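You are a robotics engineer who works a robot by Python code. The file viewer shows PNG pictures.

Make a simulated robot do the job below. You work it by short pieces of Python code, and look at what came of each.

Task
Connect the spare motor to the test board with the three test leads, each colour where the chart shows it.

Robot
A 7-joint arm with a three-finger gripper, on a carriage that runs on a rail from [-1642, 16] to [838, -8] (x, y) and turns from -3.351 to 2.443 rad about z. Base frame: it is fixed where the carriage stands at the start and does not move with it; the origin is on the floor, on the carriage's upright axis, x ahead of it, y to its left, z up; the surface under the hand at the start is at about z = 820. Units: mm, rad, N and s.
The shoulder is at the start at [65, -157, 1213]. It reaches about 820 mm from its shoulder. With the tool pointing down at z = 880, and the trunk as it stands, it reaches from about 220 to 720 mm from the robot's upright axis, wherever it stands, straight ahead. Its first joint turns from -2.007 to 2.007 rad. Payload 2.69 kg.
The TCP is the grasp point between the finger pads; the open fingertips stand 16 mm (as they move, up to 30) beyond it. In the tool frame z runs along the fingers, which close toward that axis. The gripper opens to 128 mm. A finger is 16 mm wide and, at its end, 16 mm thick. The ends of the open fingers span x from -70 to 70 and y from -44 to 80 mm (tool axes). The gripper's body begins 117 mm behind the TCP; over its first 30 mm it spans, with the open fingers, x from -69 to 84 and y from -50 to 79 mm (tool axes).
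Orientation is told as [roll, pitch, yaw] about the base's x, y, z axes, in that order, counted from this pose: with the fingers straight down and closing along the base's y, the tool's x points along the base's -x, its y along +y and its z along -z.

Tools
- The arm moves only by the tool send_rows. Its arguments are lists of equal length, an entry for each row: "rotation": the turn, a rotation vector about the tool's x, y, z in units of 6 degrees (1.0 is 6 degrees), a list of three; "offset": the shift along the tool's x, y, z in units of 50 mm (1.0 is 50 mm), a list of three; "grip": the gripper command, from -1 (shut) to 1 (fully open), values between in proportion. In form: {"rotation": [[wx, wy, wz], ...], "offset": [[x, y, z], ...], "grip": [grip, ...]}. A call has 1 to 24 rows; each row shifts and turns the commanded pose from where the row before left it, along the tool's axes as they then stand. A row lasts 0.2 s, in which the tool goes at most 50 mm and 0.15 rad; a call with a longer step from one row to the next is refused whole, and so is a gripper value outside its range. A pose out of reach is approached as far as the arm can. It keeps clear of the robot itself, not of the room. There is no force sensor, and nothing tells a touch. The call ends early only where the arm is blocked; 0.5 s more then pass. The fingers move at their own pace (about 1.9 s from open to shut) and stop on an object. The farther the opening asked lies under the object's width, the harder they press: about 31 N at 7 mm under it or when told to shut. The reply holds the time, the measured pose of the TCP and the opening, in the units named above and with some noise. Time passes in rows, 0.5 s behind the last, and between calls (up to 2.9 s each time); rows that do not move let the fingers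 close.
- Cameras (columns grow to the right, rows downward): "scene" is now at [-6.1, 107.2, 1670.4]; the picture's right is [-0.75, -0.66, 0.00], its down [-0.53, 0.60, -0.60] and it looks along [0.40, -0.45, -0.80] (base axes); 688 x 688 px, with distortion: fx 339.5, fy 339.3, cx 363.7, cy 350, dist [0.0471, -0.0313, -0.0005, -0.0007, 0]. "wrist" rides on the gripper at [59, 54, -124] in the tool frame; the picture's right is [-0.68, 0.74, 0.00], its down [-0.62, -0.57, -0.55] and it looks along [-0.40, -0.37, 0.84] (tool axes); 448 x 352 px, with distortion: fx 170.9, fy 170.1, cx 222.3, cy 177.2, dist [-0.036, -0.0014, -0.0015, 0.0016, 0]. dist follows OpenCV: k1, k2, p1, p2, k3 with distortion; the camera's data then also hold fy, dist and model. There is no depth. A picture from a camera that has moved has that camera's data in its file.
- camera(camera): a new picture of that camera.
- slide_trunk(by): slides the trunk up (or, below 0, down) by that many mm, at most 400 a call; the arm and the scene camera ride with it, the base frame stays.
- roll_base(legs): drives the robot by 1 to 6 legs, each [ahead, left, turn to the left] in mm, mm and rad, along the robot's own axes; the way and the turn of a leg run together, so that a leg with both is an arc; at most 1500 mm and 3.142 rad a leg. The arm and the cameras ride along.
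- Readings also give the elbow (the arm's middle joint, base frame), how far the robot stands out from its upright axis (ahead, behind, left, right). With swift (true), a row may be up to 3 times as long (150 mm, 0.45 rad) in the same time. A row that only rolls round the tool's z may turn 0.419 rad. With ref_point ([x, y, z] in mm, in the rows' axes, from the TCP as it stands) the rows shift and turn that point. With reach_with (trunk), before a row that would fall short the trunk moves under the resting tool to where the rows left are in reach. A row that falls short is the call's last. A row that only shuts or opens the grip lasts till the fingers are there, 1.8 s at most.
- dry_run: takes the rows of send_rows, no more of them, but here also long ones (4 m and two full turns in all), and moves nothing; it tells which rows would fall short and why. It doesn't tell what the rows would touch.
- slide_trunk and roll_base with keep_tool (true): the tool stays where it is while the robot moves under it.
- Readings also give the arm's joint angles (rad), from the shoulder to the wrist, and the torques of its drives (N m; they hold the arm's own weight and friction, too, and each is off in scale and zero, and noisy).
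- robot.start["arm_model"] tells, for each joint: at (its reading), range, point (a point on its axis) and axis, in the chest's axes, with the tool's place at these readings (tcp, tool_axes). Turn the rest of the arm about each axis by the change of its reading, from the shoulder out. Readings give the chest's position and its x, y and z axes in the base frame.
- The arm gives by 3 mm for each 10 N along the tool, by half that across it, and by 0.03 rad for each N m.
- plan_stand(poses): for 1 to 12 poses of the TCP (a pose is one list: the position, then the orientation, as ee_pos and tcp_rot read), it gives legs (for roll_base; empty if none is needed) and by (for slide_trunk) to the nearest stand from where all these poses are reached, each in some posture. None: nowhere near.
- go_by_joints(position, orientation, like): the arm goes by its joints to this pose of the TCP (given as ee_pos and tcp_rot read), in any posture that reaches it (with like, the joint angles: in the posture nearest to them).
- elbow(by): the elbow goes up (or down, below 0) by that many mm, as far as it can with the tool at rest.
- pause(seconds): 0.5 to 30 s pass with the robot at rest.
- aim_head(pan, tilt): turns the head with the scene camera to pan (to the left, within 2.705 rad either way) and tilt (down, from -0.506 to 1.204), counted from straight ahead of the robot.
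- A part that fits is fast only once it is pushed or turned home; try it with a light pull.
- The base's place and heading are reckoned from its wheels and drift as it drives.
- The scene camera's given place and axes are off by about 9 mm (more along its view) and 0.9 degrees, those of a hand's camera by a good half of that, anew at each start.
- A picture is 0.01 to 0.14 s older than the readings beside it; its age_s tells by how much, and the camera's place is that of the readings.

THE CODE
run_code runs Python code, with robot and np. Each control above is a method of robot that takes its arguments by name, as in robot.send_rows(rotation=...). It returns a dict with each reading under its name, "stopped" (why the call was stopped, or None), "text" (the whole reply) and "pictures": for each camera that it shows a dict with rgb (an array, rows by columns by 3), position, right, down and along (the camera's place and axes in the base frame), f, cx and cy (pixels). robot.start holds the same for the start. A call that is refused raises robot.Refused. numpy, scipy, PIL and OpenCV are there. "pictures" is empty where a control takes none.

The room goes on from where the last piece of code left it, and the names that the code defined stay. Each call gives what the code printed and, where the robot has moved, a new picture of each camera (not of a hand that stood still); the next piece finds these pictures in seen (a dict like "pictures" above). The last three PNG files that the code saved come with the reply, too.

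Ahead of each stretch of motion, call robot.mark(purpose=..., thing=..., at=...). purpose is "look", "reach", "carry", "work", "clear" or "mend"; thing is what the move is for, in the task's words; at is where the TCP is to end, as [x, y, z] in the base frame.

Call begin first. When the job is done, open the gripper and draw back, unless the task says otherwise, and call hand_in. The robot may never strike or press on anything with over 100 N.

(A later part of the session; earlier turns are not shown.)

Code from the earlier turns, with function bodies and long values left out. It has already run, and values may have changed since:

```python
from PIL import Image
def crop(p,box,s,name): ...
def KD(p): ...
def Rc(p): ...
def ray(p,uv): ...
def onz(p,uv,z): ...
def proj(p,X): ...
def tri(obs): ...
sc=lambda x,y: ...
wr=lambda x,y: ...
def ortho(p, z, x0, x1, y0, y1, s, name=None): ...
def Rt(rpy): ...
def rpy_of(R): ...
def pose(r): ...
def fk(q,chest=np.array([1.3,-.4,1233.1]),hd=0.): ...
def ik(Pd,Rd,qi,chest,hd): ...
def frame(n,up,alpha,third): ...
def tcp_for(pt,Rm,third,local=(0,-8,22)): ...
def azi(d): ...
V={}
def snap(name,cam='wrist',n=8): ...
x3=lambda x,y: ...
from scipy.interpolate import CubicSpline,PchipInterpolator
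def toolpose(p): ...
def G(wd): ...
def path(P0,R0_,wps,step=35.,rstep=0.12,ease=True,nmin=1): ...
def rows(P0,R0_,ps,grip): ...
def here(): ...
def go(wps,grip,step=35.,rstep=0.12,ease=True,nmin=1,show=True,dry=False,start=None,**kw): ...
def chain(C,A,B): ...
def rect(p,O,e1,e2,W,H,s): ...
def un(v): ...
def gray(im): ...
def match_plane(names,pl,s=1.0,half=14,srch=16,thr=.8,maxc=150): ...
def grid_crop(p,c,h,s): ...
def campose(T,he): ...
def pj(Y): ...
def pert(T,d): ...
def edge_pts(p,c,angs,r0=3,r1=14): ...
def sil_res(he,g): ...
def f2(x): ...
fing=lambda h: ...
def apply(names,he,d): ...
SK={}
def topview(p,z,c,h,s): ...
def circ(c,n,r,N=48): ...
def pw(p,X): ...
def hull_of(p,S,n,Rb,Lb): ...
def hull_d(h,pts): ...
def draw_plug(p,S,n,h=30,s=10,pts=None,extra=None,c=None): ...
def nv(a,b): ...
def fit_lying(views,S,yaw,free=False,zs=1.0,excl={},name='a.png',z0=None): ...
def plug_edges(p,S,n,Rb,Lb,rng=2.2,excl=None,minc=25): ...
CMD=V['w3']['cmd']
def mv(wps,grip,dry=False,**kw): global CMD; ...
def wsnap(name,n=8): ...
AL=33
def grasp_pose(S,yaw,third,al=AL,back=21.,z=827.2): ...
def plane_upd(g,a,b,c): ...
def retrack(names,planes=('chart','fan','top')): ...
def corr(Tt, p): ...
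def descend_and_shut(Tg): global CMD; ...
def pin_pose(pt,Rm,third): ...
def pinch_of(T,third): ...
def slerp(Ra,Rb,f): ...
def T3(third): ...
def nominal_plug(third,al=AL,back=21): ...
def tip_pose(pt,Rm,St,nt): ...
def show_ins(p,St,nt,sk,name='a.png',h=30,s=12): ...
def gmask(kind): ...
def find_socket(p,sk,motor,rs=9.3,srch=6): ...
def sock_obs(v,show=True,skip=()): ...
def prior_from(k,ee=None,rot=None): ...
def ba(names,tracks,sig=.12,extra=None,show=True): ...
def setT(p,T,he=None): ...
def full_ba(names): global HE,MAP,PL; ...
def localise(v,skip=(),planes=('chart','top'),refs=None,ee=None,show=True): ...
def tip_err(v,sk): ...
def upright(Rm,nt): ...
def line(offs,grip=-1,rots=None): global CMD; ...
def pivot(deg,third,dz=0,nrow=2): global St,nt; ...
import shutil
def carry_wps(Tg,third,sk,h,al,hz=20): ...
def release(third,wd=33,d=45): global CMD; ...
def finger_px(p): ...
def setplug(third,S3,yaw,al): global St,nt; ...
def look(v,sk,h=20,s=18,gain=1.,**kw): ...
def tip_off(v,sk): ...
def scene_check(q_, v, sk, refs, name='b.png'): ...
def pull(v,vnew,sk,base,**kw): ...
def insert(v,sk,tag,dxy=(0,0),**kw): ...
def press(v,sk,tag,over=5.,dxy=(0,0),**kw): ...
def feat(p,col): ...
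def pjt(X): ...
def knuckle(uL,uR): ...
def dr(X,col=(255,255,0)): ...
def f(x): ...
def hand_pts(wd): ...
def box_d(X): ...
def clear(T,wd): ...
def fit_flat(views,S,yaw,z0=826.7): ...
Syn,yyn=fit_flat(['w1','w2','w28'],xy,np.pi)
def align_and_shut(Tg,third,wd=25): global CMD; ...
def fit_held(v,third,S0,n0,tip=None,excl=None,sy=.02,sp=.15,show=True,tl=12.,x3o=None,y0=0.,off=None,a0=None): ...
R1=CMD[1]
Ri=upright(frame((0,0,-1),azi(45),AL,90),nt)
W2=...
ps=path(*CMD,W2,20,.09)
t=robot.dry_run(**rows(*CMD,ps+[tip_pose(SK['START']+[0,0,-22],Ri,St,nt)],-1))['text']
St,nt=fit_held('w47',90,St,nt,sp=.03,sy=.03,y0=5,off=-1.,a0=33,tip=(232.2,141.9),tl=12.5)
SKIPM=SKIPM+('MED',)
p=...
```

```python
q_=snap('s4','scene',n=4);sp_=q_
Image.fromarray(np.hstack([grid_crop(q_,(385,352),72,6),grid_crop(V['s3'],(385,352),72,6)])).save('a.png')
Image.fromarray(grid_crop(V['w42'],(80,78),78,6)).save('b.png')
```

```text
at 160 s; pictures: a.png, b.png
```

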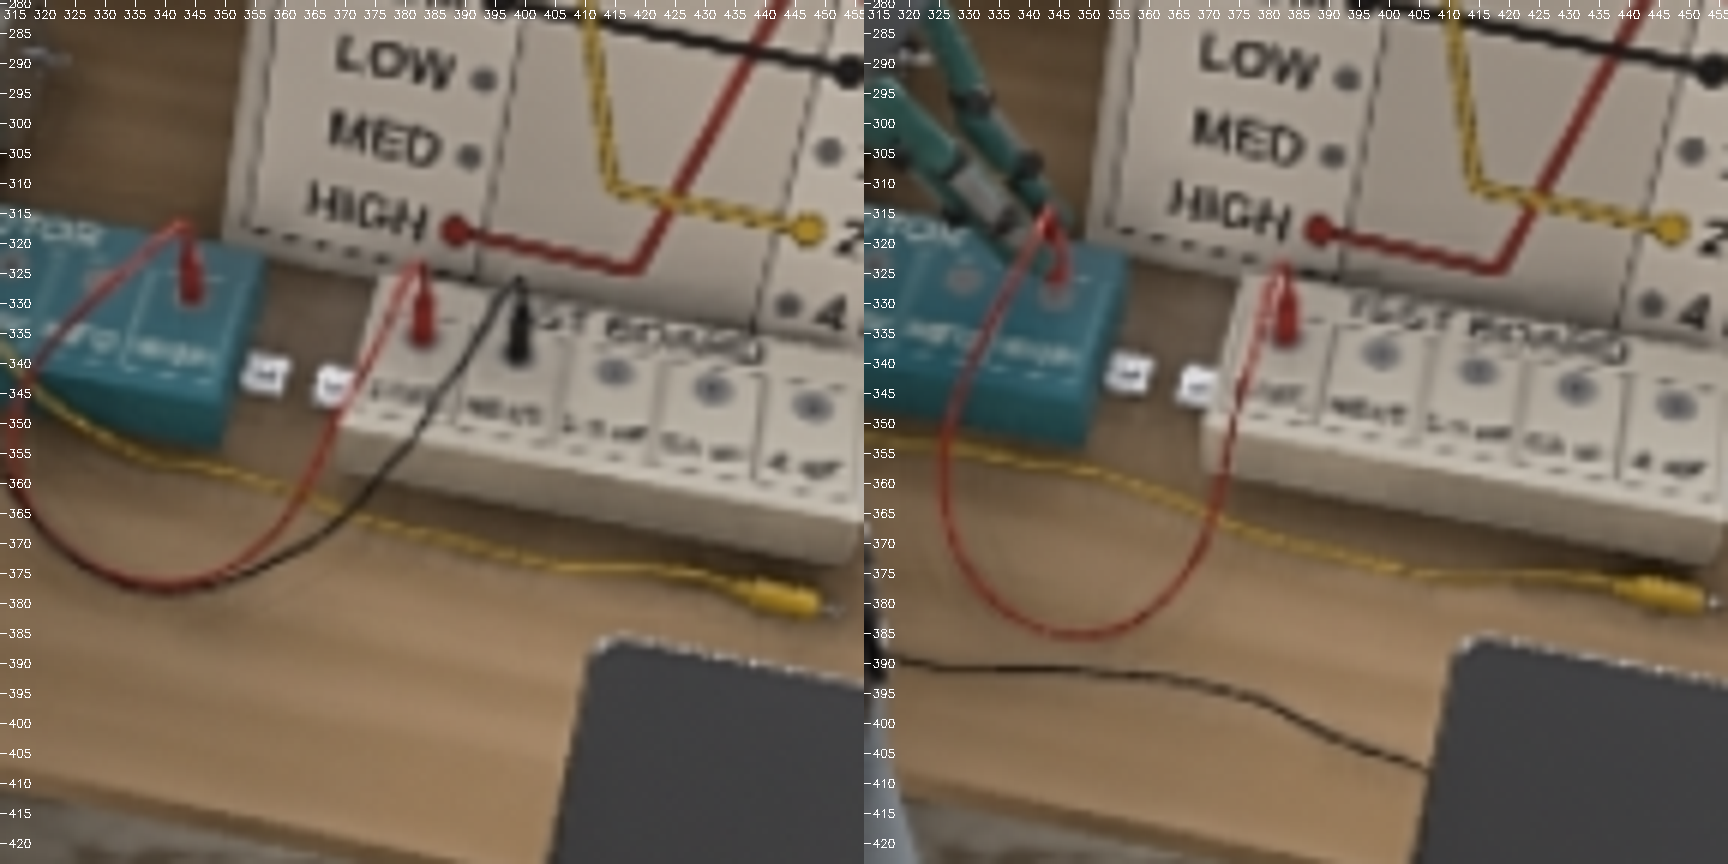

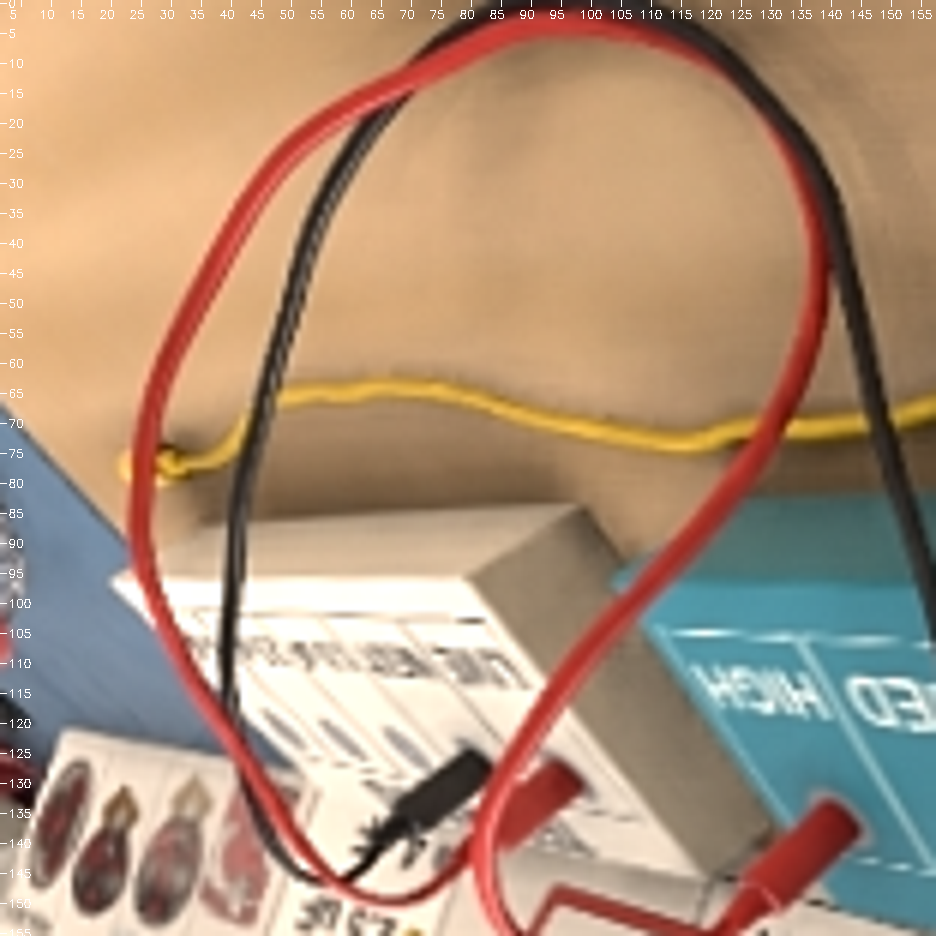

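```python
def curve3(ps,pw_):
    t=np.linspace(0,len(pw_)-1,200);cw=CubicSpline(np.arange(len(pw_)),np.array(pw_,float))(t);out=[]
    for u in ps:
        c=[tri([(sp_,np.array(u)-[.6,0]),(V['w42'],tuple(x))]) for x in cw[::2]];i=np.argmin([x[1][0] for x in c]);out.append(c[i][0])
    return np.array(out)
BK=curve3([(397,327),(391,335),(385,345),(378,356),(370,365),(360,372),(350,376)],[(55,146),(46,139),(40,122),(40,100),(43,75),(49,52),(55,33),(63,18),(75,6),(88,0)])
RD=curve3([(380,324),(376,333),(371,345),(365,358),(358,369),(348,376)],[(68,150),(55,146),(43,128),(30,105),(25,85),(28,62),(38,38),(50,22),(70,12),(88,4)])
print(BK.round(0),RD.round(0))
def ycen(p):
    F=np.clip(feat(p,'y')[...,0][372:386,434:456]-105,0,None)**2;yy_,xx_=np.mgrid[372:386,434:456];return np.array([(F*xx_).sum(),(F*yy_).sum()])/F.sum()
a,b=ycen(V['s3']),ycen(V['s4']);print(a,b,onz(sp_,b,827)-onz(sp_,a,827))
Sy=Syn+(onz(sp_,b,827)-onz(sp_,a,827));print(Sy)
from scipy.spatial import cKDTree
def cab_clear(T,wd):
    X=T[0]+hand_pts(wd)@T[1].T;Z=np.vstack([T[0]+circ(np.array([0,0,z]),np.array([0,0,1.]),48,32)@T[1].T for z in np.arange(-200,-330,-10)])
    Cb=np.vstack([CubicSpline(np.arange(len(B)),B)(np.linspace(0,len(B)-1,40)) for B in(BK,RD)]);return cKDTree(np.vstack([X,Z])).query(Cb)[0].min()
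for dy,yo in((0,25),(18,0),(22,0),(22,-6),(26,-6)):
    T=grasp_pose(Sy+[0,dy,0],np.pi+np.radians(yo),330,back=20,z=827.6);print(dy,yo,round(clear(T,24.6),1),round(cab_clear(T,24.6),1))
```

```text
[[ 390. -532.  923.]
 [ 402. -505.  918.]
 [ 414. -478.  901.]
 [ 428. -452.  880.]
 [ 446. -430.  860.]
 [ 471. -411.  844.]
 [ 498. -398.  834.]] [[ 439. -527.  929.]
 [ 444. -496.  925.]
 [ 451. -460.  915.]
 [ 461. -429.  892.]
 [ 476. -407.  864.]
 [ 503. -396.  835.]]
[444.713 378.574] [443.007 379.729] [4.457 4.895 0.   ]
[ 223.459 -448.11   826.7  ]
0 25 14.2 50.1
18 0 13.4 3.8
22 0 17.4 5.0
22 -6 9.7 2.4
26 -6 13.3 2.5
at 160 s; pictures: none, as the robot has not moved
```

```python
r=release(90)
Sy=np.array([228,-451,826.7]);yt=np.pi+np.radians(22)
pt=Sy+[18.5,0,0];Pg,Rg=grasp_pose(pt+18.5*nv(yt,0),yt,330,back=18.5,z=830.5)
R1=CMD[1]
W=[(np.array([765,-490,1015.]),slerp(R1,Rg,.08)),(np.array([640,-440,1030.]),slerp(R1,Rg,.3)),(np.array([420,-400,1000.]),slerp(R1,Rg,.7)),(Pg+[25,26,58],Rg)]
ps=path(*CMD,W,38,.12);print(len(ps),[round(clear(T,33)) for T in ps],[round(cab_clear(T,33)) for T in ps])
T2=grasp_pose(Sy+[0,20,0],np.pi,330,back=20,z=827);W2=carry_wps(T2,330,'2.5',170,AL)
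t=robot.dry_run(**rows(*CMD,W+[(Pg,Rg),T2]+W2+[(W2[-1][0]-[0,0,42],W2[-1][1])],0))['text'];print(t)
robot.mark(purpose='reach',thing='yellow test lead, plug for the test board',at=Pg.tolist())
r=mv(W,lambda f:G(33) if f<.6 else G(25),step=38)
p=wsnap('w51',n=4);REFS={'chart':['w1','w14'],'top':['w1','w14'],'fan':['w3']};localise('w51',planes=('fan','chart'),skip=('NEUT','LIVE','HIGH','COM','START','MED','LOW'))
Image.fromarray(np.hstack([draw_plug(p,Sy,nv(np.pi,0),h=30,s=10),grid_crop(p,pw(p,Sy-10*nv(np.pi,0))[0],30,10)])).save('a.png');crop(p,(0,0,448,352),3,'b.png')
```

```text
stopped None t 161.8 ee-cmd [-2.509 -1.534 -0.303] cam-cmd [-3.851 -2.235 -2.163] w 33.1 tau [0.84, -0.5, -15.27, -3.93, -0.56, 0.3, 0.03]
17 [71, 107, 118, 125, 132, 137, 140, 142, 139, 137, 129, 122, 111, 93, 71, 46, 34] [279, 290, 281, 252, 216, 184, 158, 135, 113, 91, 73, 70, 78, 80, 79, 71, 66]
every row is in reach
rows 17 stopped None t 165.7 ee [284.8, -417.7, 908.0] w 25.3
 cam-tcp [ 284.62  -416.786  908.258] err [-3.52   1.491 -1.078] rot err deg [ 0.027  0.204 -0.218]
 q [0.248, 1.651, 1.23, 1.969, -2.648, 1.218, 0.236] tau [-0.32, 0.32, -13.37, -1.38, -0.04, 1.42, 0.07] chest [392.2, -3.4, 1232.0]
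w51 sockets 1 pts 129 res [0.05] 0.06 d [-0.24 -0.03 -0.19  0.58  1.78 -1.05] vs cmd [-2.87  0.77 -1.11]
at 166 s; pictures: scene, wrist, a.png, b.png
```

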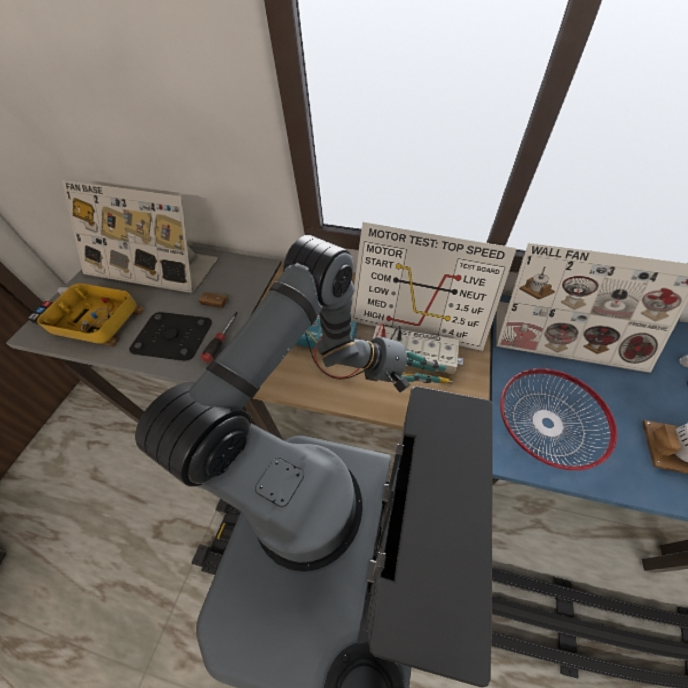

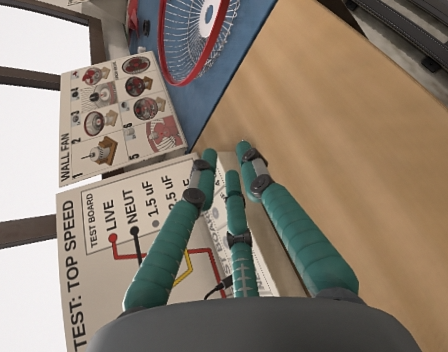

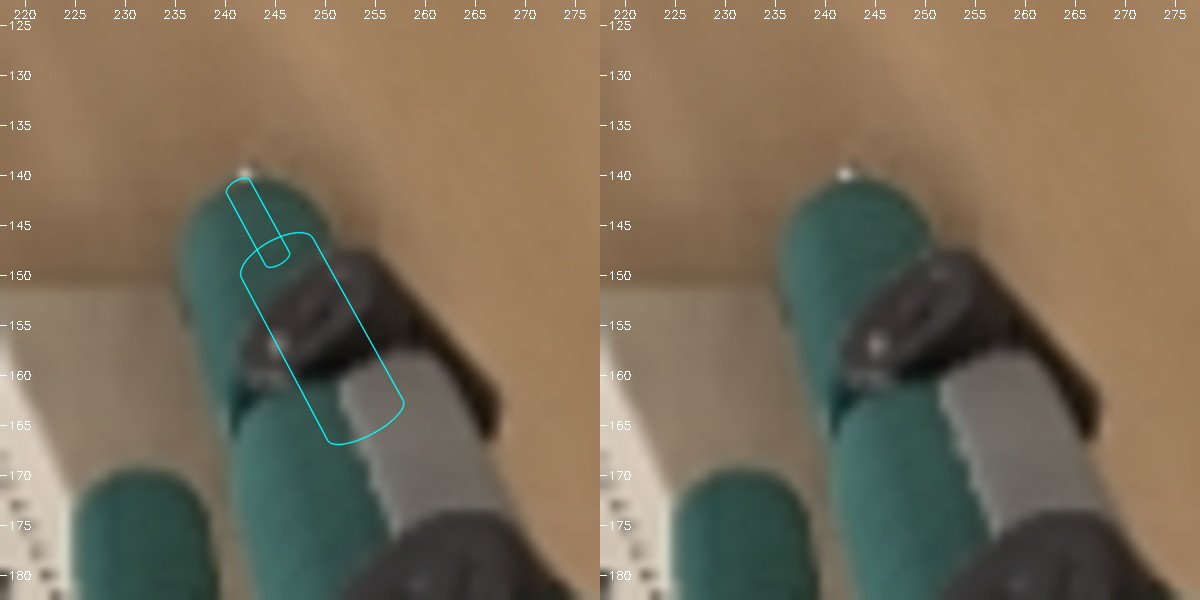

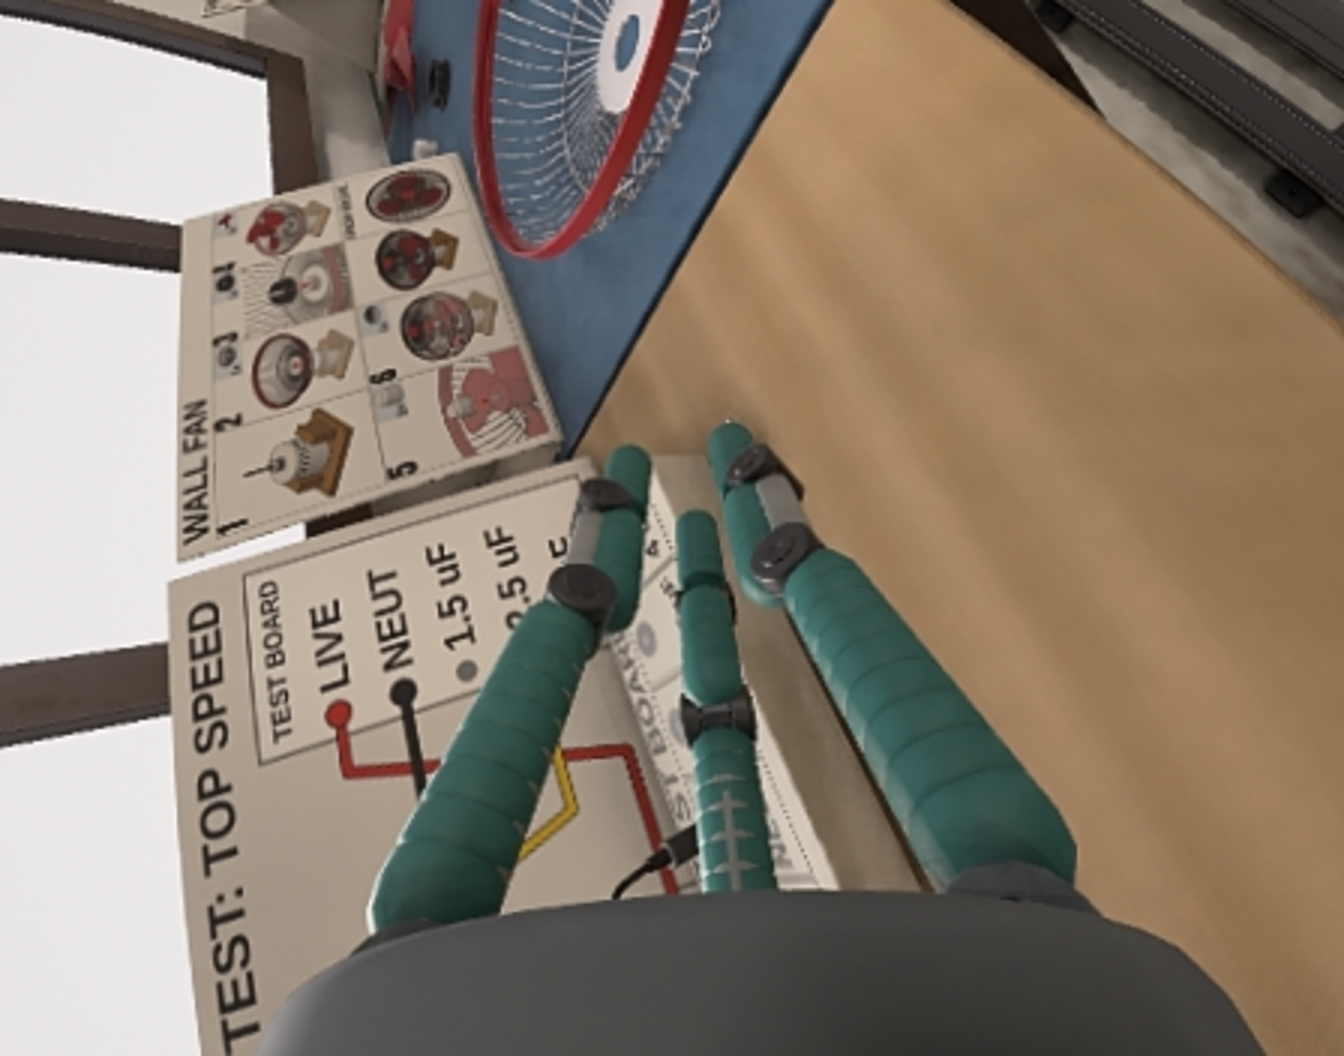

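```python
tipw=onz(p,(242,139.9),826.7);print(tipw)
yy=np.radians(175);Sy=tipw-12.5*nv(yy,0);pt=Sy-18.5*nv(yy,0);print(Sy,pt)
Pg,Rg=grasp_pose(pt+18.5*nv(yt,0),yt,330,back=18.5,z=830.5)
Th=corr((Pg+[0,7,15],Rg),p);Tw=(Th[0]+[8,7,20],Th[1]);print([round(clear((T[0]+p['T'][0]-p['cmd'][0],T[1]),25),1) for T in path(*CMD,[Tw,Th],12)])
r=mv([Tw,Th],G(25),step=18)
p=wsnap('w52',n=4);SKY=('NEUT','LIVE','HIGH','COM','START','MED','LOW');localise('w52',planes=('fan','chart'),skip=SKY)
COL='y';Sy2,yy2=fit_flat(['w52'],Sy,yy)
Image.fromarray(np.hstack([draw_plug(p,Sy2,nv(yy2,0),h=25,s=12),grid_crop(p,pw(p,Sy2-10*nv(yy2,0))[0],25,12)])).save('a.png');print(pinch_of(p['T'],330),clear(p['T'],25))
```

```text
[ 213.515 -448.691  826.7  ]
[ 225.968 -449.78   826.7  ] [ 244.398 -451.393  826.7  ]
[np.float64(33.1), np.float64(25.0), np.float64(18.3), np.float64(13.5), np.float64(10.3), np.float64(8.8)]
rows 4 stopped None t 166.8 ee [261.9, -438.9, 867.3] w 25.3
 cam-tcp [ 260.542 -438.075  867.438] err [-3.37   0.363 -0.012] rot err deg [0.087 0.582 0.077]
 q [0.337, 1.616, 1.377, 1.794, -2.69, 1.197, 0.216] tau [-0.1, 0.35, -13.93, -1.55, -0.1, 1.34, 0.08] chest [392.1, -3.5, 1232.0]
w52 sockets 2 pts 141 res [0.04 0.04] 0.07 d [-0.3  -0.41 -0.14  0.66  3.14 -0.86] vs cmd [-2.37 -0.45 -0.2 ]
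[ 225.968 -449.78 ] 175.0 0.0
[ 244.795 -445.65   846.505] 7.675429057482148
at 167 s; pictures: scene, wrist, a.png
```

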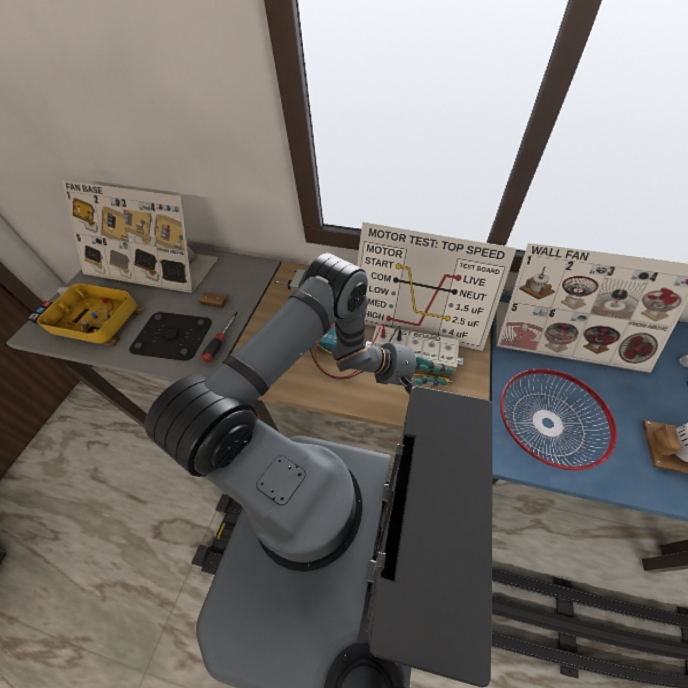

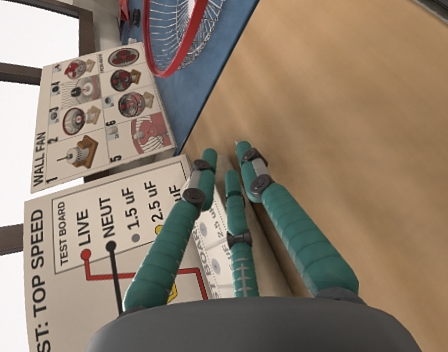

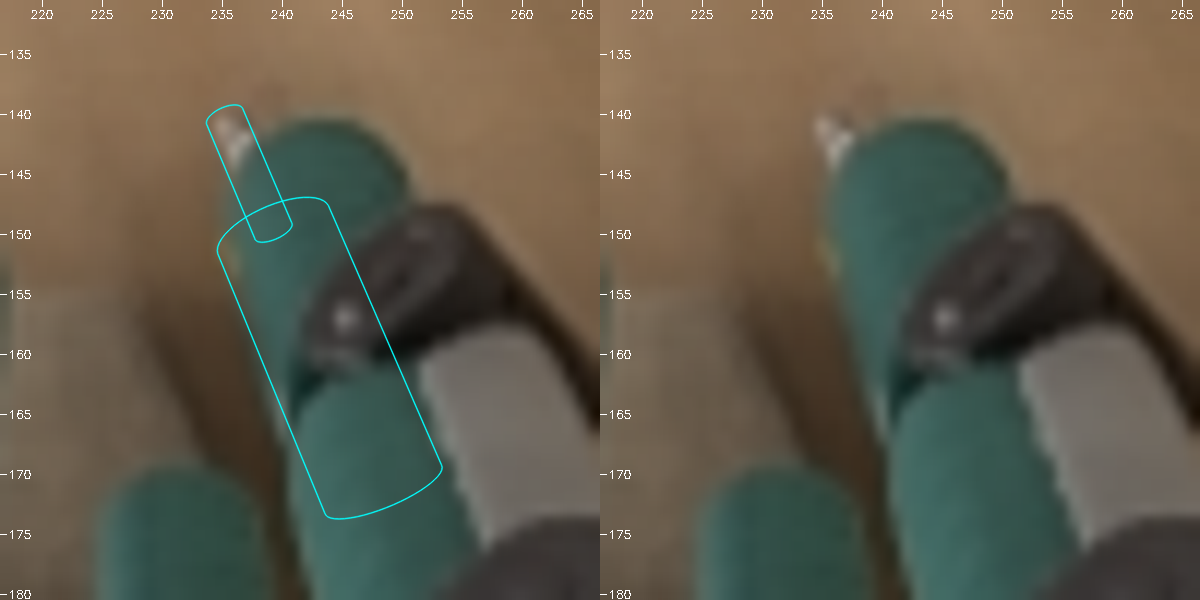

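```python
offs=[(-.3,-3.7,-2.5),(-.3,-3.9,-8),(-.3,-3.3,-13.5),(0,1,-16),(0,9,-16),(0,17,-16)]
print([round(clear((p['T'][0]+np.array(o),p['T'][1]),25.3),1) for o in offs])
r=line(offs,G(25))
p=wsnap('w53',n=4);localise('w53',planes=('fan','chart'),skip=SKY);print(pinch_of(p['T'],330))
Sg=np.array([226.,-430.5,826.7])
Image.fromarray(np.hstack([draw_plug(p,Sg,nv(np.radians(177),0),h=25,s=12,c=(232,160)),grid_crop(p,(232,160),25,12)])).save('a.png')
```

```text
[np.float64(3.9), np.float64(3.7), np.float64(4.3), np.float64(8.6), np.float64(16.6), np.float64(24.6)]
stopped None t 168.5 ee-cmd [-2.812 -0.563 -1.05 ] cam-cmd [-2.264  0.029  0.376] w 25.3 tau [0.5, -0.32, -13.59, -1.38, 0.08, 1.33, 0.01]
w53 sockets 1 pts 139 res [0.03] 0.07 d [-0.52 -0.34  0.39  0.17  1.56 -1.96] vs cmd [-2.51 -0.5   0.13]
[ 244.828 -428.801  830.733]
at 169 s; pictures: scene, wrist, a.png
```

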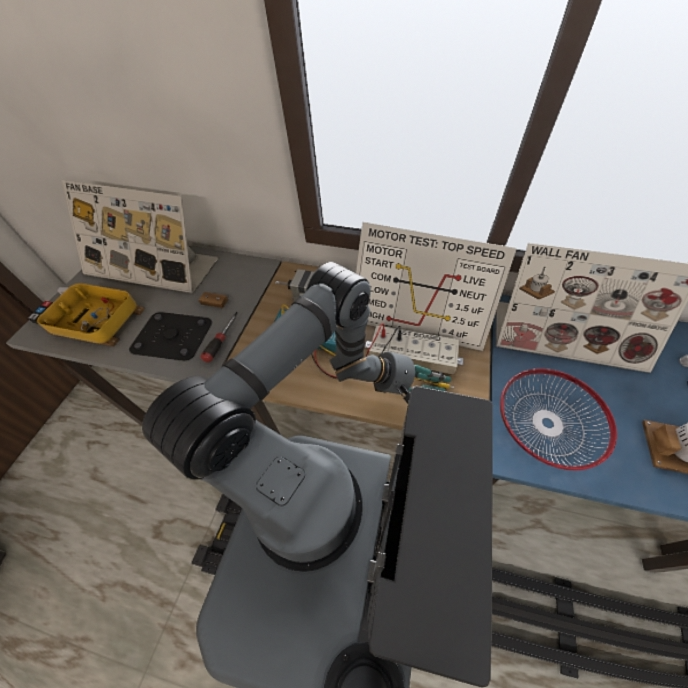

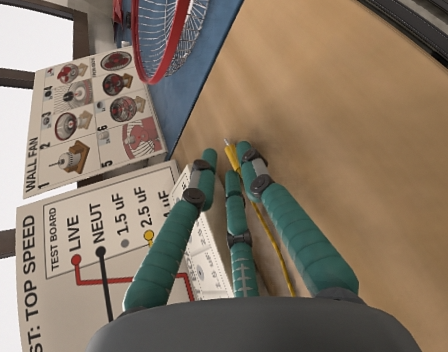

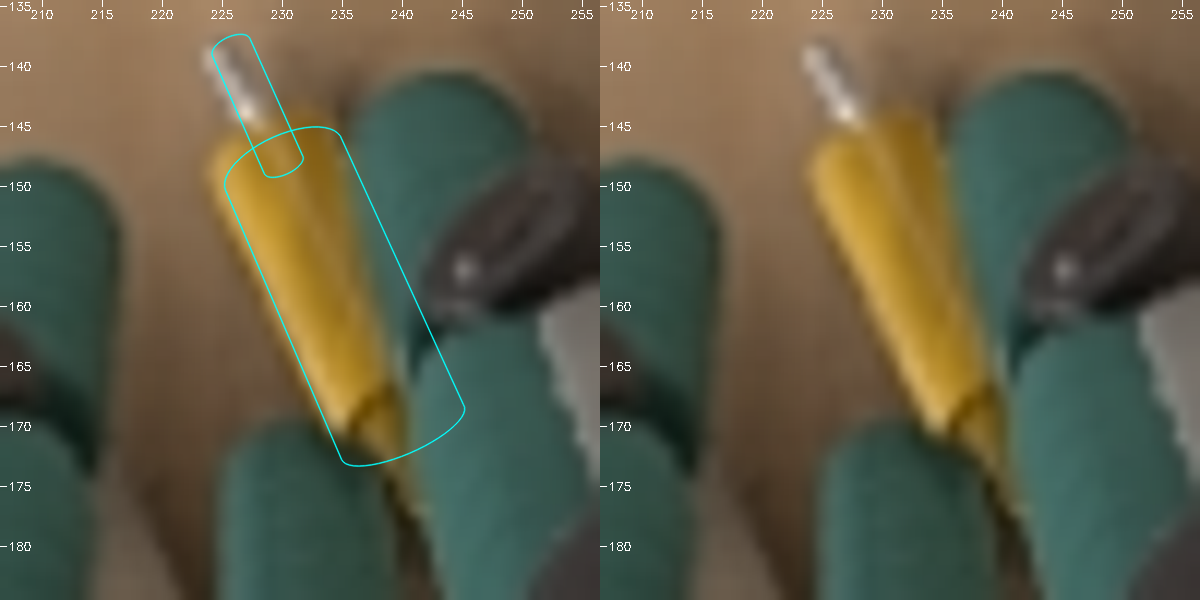

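```python
COL='y';Sy,yy=fit_flat(['w53'],Sg+[-1,-1,0],np.radians(178))
yt=yy+np.radians(1.5);pt=Sy-20*nv(yy,0)
Tt=grasp_pose(pt+20*nv(yt,0),yt,330,back=20,z=824.5);Tg=corr(Tt,V['w53']);print(cab_clear(Tt,25))
r=align_and_shut(Tg,330,25)
p=wsnap('w54',n=3);p['mask']=gmask('c');p['closed']=True;localise('w54',planes=('fan','chart'),ee=(r['ee_pos'],r['tcp_rot']),skip=SKY)
T=p['T'];St=T[1].T@(Sy-T[0]);nt=T[1].T@nv(yy,0);print('from the lying pose',T3(330).T@St,T3(330).T@nt,'pinch',pinch_of(T,330))
St,nt,_=nominal_plug(330,AL,20);S_,n_=fit_held('w54',330,St,nt,sp=.02,sy=.06,off=-.8,a0=33)
Image.fromarray(np.hstack([p['img'],grid_crop(p,(225,152),18,13)])).save('a.png')
```

```text
[ 225.102 -431.268] 184.0609618571064 -0.15199677956083957
10.340606963831696
clearances [np.float64(24.1), np.float64(23.1), np.float64(19.4), np.float64(17.7), np.float64(17.7), np.float64(17.7)]
None 170.6 [-2.324  1.507  2.592] w 16.5 [-0.62, -0.7, -11.4, -2.27, -1.0, -0.79, 0.16]
w54 sockets 1 pts 116 res [0.02] 0.07 d [-0.1   0.36  1.15 -0.85  1.88 -1.36] vs cmd [-1.57  1.75  3.45]
from the lying pose [ 1.967  2.589 44.748] [-0.018  0.539  0.842] pinch [ 245.845 -427.449  827.933]
w54 S3 [-2.07  3.49 44.24] yaw,alpha [-7.1 32.6] e -0.12 back 21.2 off [ 0.5 -0.1  0.1] tip3 [-3.8  10.97 55.95] n 20
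at 171 s; pictures: scene, wrist, a.png
```

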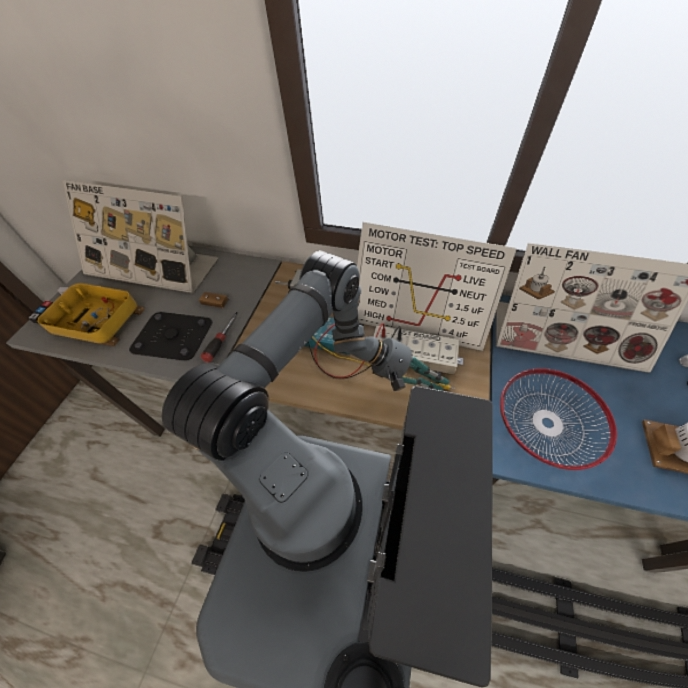

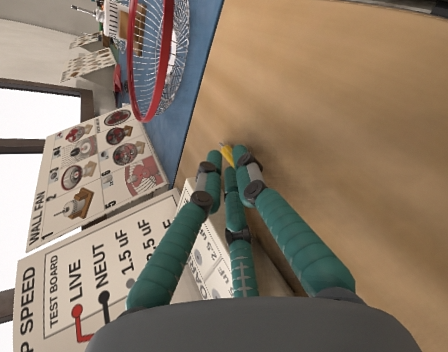

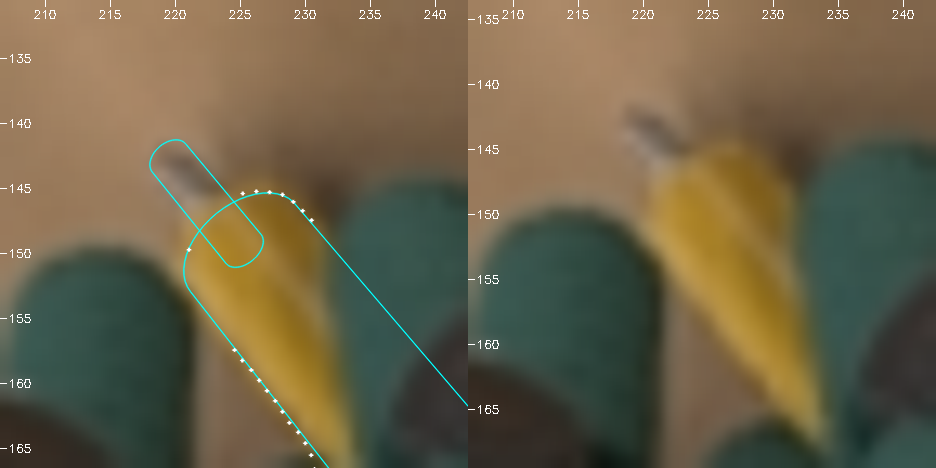

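```python
g=pinch_of(CMD,330);Ri=frame((0,0,-1),azi(175),AL,330)
robot.mark(purpose='carry',thing='yellow test lead plug to the 2.5 uF socket',at=tip_pose(SK['2.5']+[0,0,5],Ri,S_,n_)[0].tolist())
r=mv([pin_pose(g+[3,0,22],slerp(CMD[1],Ri,.06),330),pin_pose(g+[18,-4,52],slerp(CMD[1],Ri,.25),330)],-1,step=14,rstep=.07)
p=wsnap('w55',n=4);p['mask']=gmask('c');p['closed']=True
S_,n_=fit_held('w55',330,S_,n_,sp=.03,sy=.05,y0=-6,off=-.8,a0=33);Image.fromarray(np.hstack([p['img'],grid_crop(p,(225,152),18,13),V['w54']['img']])).save('a.png')
```

```text
rows 7 stopped None t 172.5 ee [273.2, -433.1, 900.9] w 16.5
 cam-tcp [ 271.705 -433.039  901.174] err [-2.428 -0.912 -1.263] rot err deg [ 0.099  0.228 -0.123]
 q [0.651, 1.34, 1.023, 1.89, -1.899, 0.607, 0.009] tau [-0.09, 0.14, -13.26, -3.07, -0.32, 0.94, 0.05] chest [392.3, -3.7, 1231.8]
w55 S3 [-0.96  4.03 43.35] yaw,alpha [-4.5 33.4] e -0.52 back 20.6 off [ 0.7  0.4 -0.2] tip3 [-2.07 11.71 55.  ] n 21
at 172 s; pictures: scene, wrist, a.png
```

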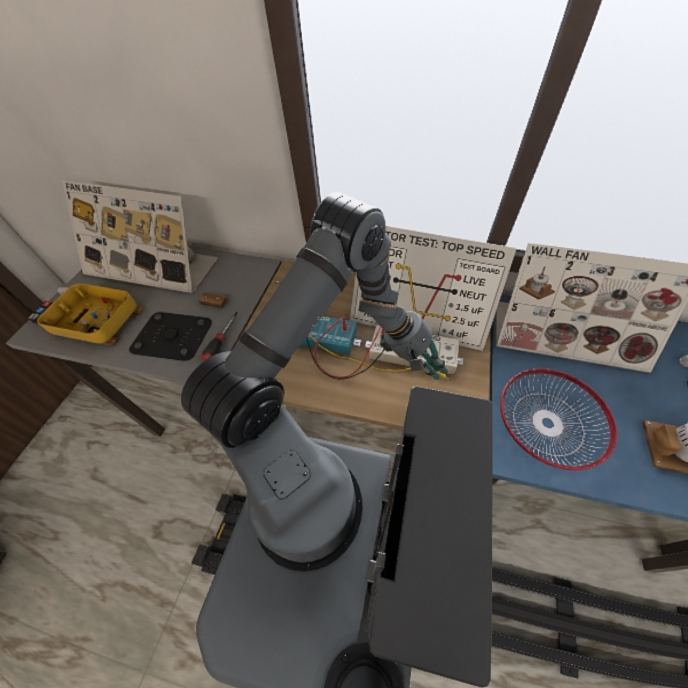

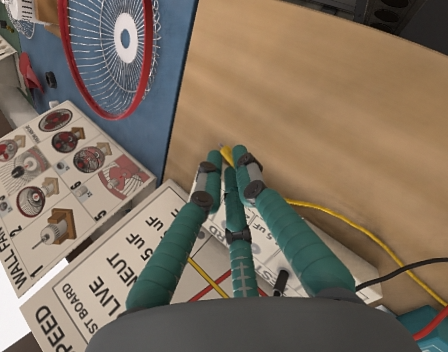

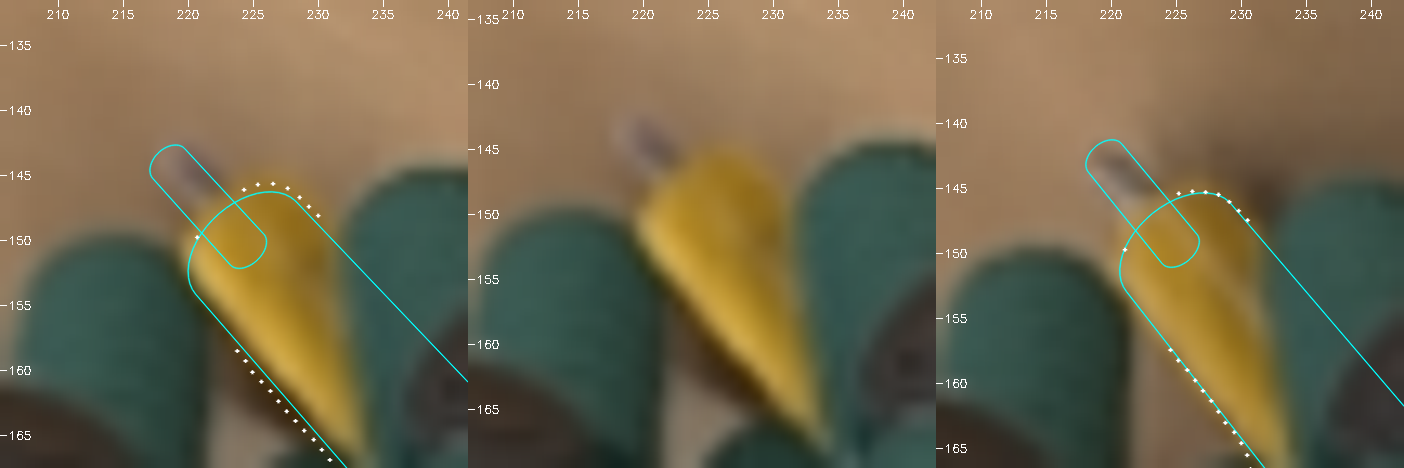

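```python
setplug(330,(-1.6,3.6,44.3),-5.8,33.3);R1=CMD[1];Ri=upright(frame((0,0,-1),azi(165),AL,330),nt)
W2=[pin_pose((277,-460,908),slerp(R1,Ri,.35),330),pin_pose((286,-505,922),slerp(R1,Ri,.8),330),tip_pose(SK['2.5']+[1,5,21],Ri,St,nt),tip_pose(SK['2.5']+[1,1,6.5],Ri,St,nt)]
ps=path(*CMD,W2,20,.09);t=robot.dry_run(**rows(*CMD,ps+[tip_pose(SK['2.5']+[0,0,-22],Ri,St,nt)],-1))['text'];print(t,[round(clear(T,16.5)) for T in ps],[round((T[0]+T[1]@(St+14*nt))[2]) for T in ps]);assert t.startswith('every')
r=mv(W2,-1,step=20,rstep=.09)
SKY=('NEUT','LIVE','HIGH','COM','START','MED','LOW');REFS={'chart':['w27','w14'],'top':['w27','w14'],'fan':['w3']}
p=look('w56','2.5',skip=SKY);S_,n_=fit_held('w56',330,St,nt,sp=.03,sy=.05,y0=-6,off=-.6,a0=33);crop(p,(0,0,448,352),3,'b.png')
```

```text
every row is in reach [27, 30, 34, 39, 44, 47, 50, 51, 51, 50, 49, 48, 46, 42, 33, 23] [865, 871, 876, 880, 882, 883, 884, 884, 885, 886, 887, 888, 887, 885, 878, 867]
rows 16 stopped None t 176.4 ee [269.8, -530.1, 921.1] w 16.5
 cam-tcp [ 268.967 -529.401  919.857] err [-0.84   0.623 -0.479] rot err deg [0.069 0.138 0.127]
 q [1.904, 0.37, 1.068, 1.539, 0.48, 1.031, -2.398] tau [0.26, -0.83, -14.02, -3.51, 0.46, 1.08, 0.07] chest [390.6, -2.9, 1229.8]
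w56 sockets 3 pts 42 res [0.   0.09 0.04] 0.13 d [ 0.84 -0.37  0.72 -0.76  0.32  1.37] vs cmd [ 0.52 -0.16  0.83]
tip - socket [1.426 0.863 7.289] axis [-0.002 -0.    -1.   ]
w56 S3 [-1.18  4.23 45.39] yaw,alpha [-4.1 33.1] e 0.32 back 22.5 off [ 0.4 -0.3  0.2] tip3 [-2.18 11.86 57.09] n 22
at 176 s; pictures: scene, wrist, a.png, b.png
```

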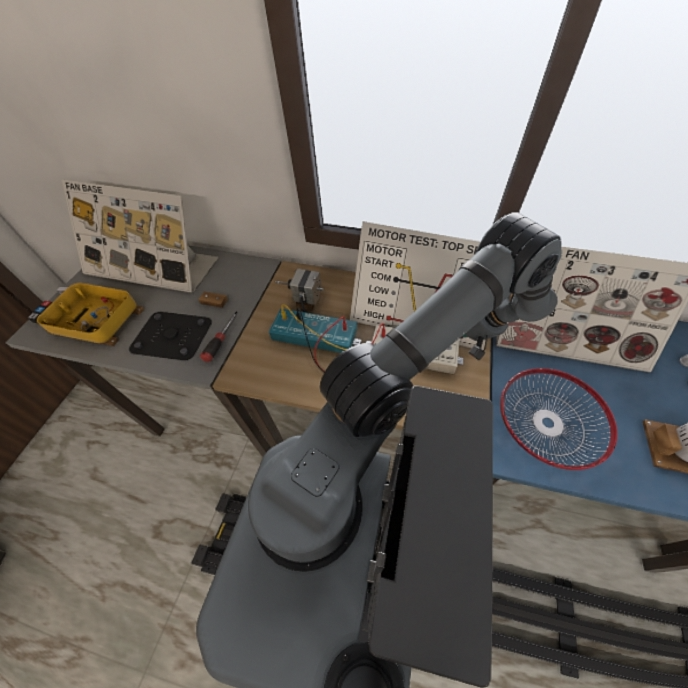

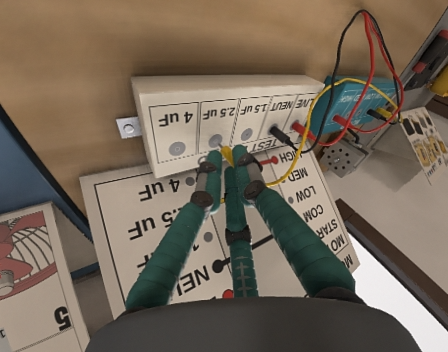

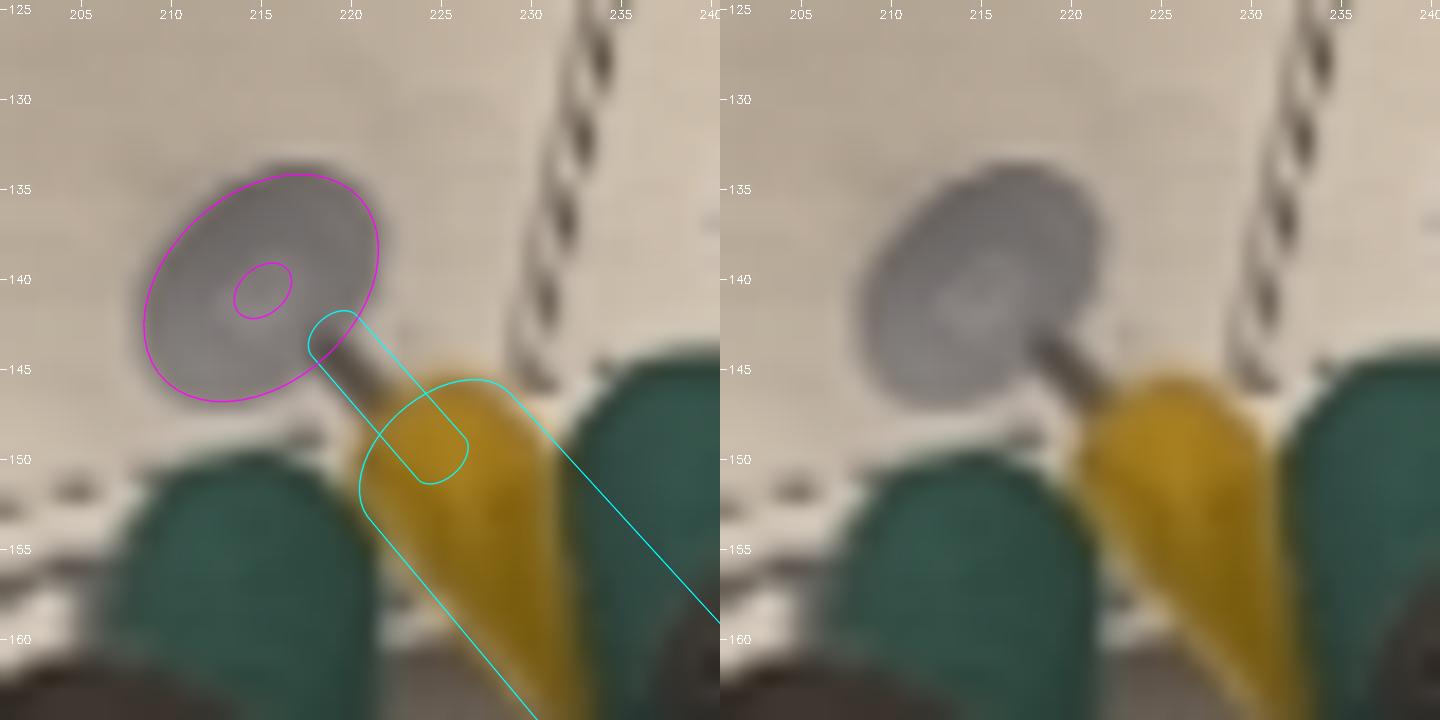

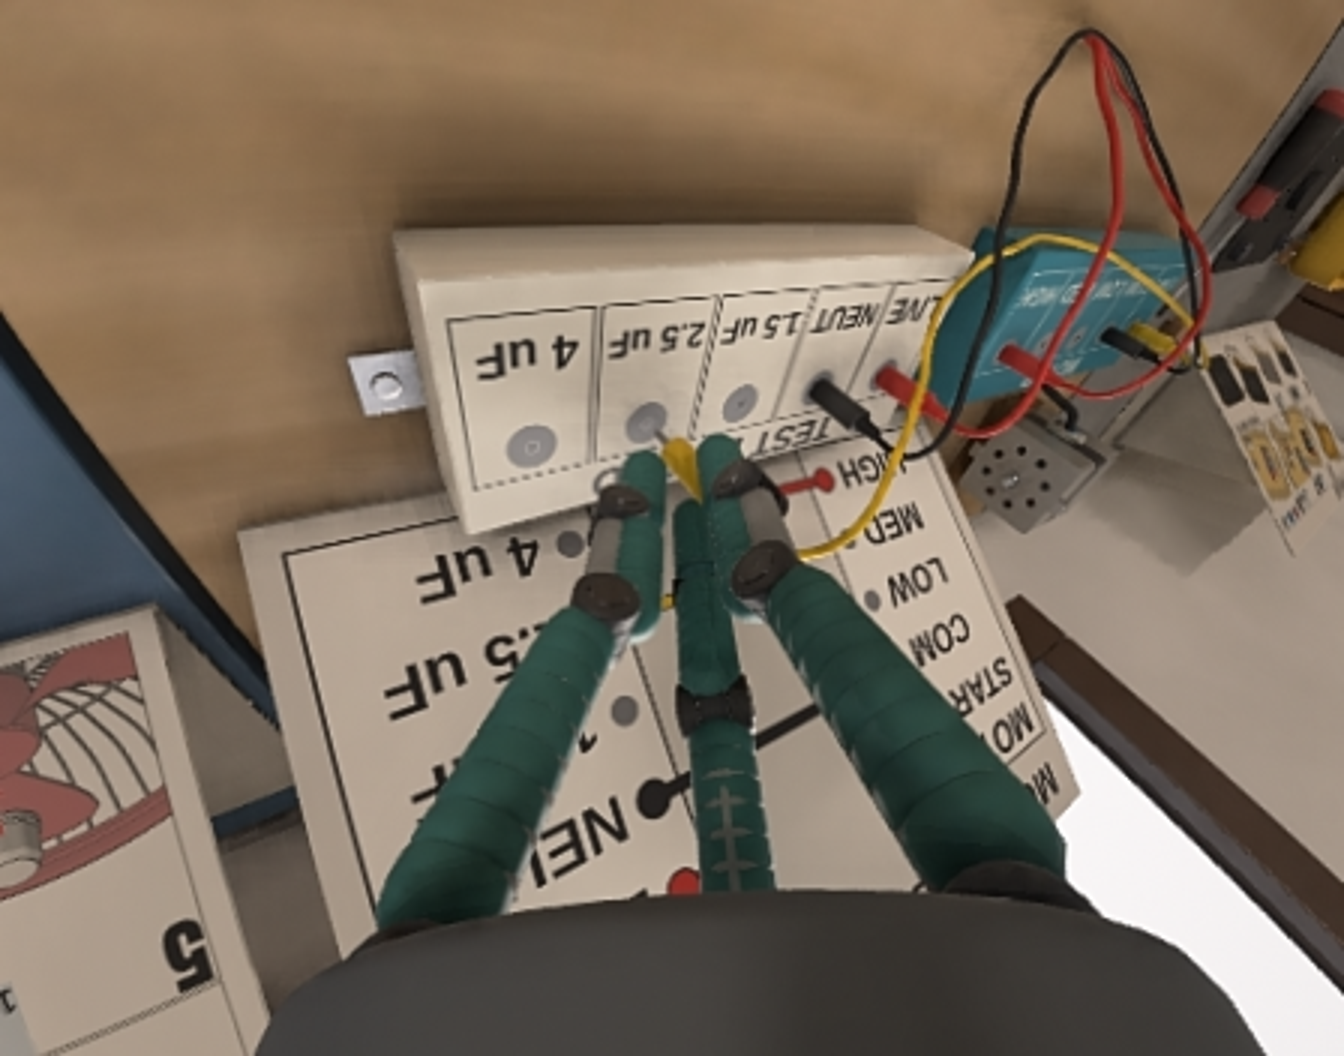

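```python
St,nt=fit_held('w56',330,St,nt,sp=.03,sy=.03,y0=-5,off=-.6,a0=33,tip=(219.1,144.3),tl=12.3);tip_err('w56',SK['2.5'])
base,e2=insert('w56','2.5','w57',skip=SKY)
```

```text
w56 S3 [-1.01  4.13 45.5 ] yaw,alpha [-3.6 33. ] e 0.29 back 22.5 off [ 0.4 -0.4  0.3] tip3 [-1.89 11.73 57.22] n 21
tip - socket [ 1.386 -0.43   6.073] axis [-0.006 -0.04  -0.999]
stopped None t 177.6 ee-cmd [-2.021 -0.606  1.437] cam-cmd [-0.808 -1.128 -0.241] w 16.2 tau [0.35, -0.18, -13.47, -3.59, 0.49, 0.28, 0.08]
w57 sockets 3 pts 36 res [0.02 0.07 0.04] 0.11 d [ 0.57  1.04  0.19 -0.41  0.04  1.24] vs cmd [-0.52  0.38  0.65]
tip - socket [-1.052  0.485 -4.676] axis [-0.007 -0.04  -0.999]
at 178 s; pictures: scene, wrist, a.png
```

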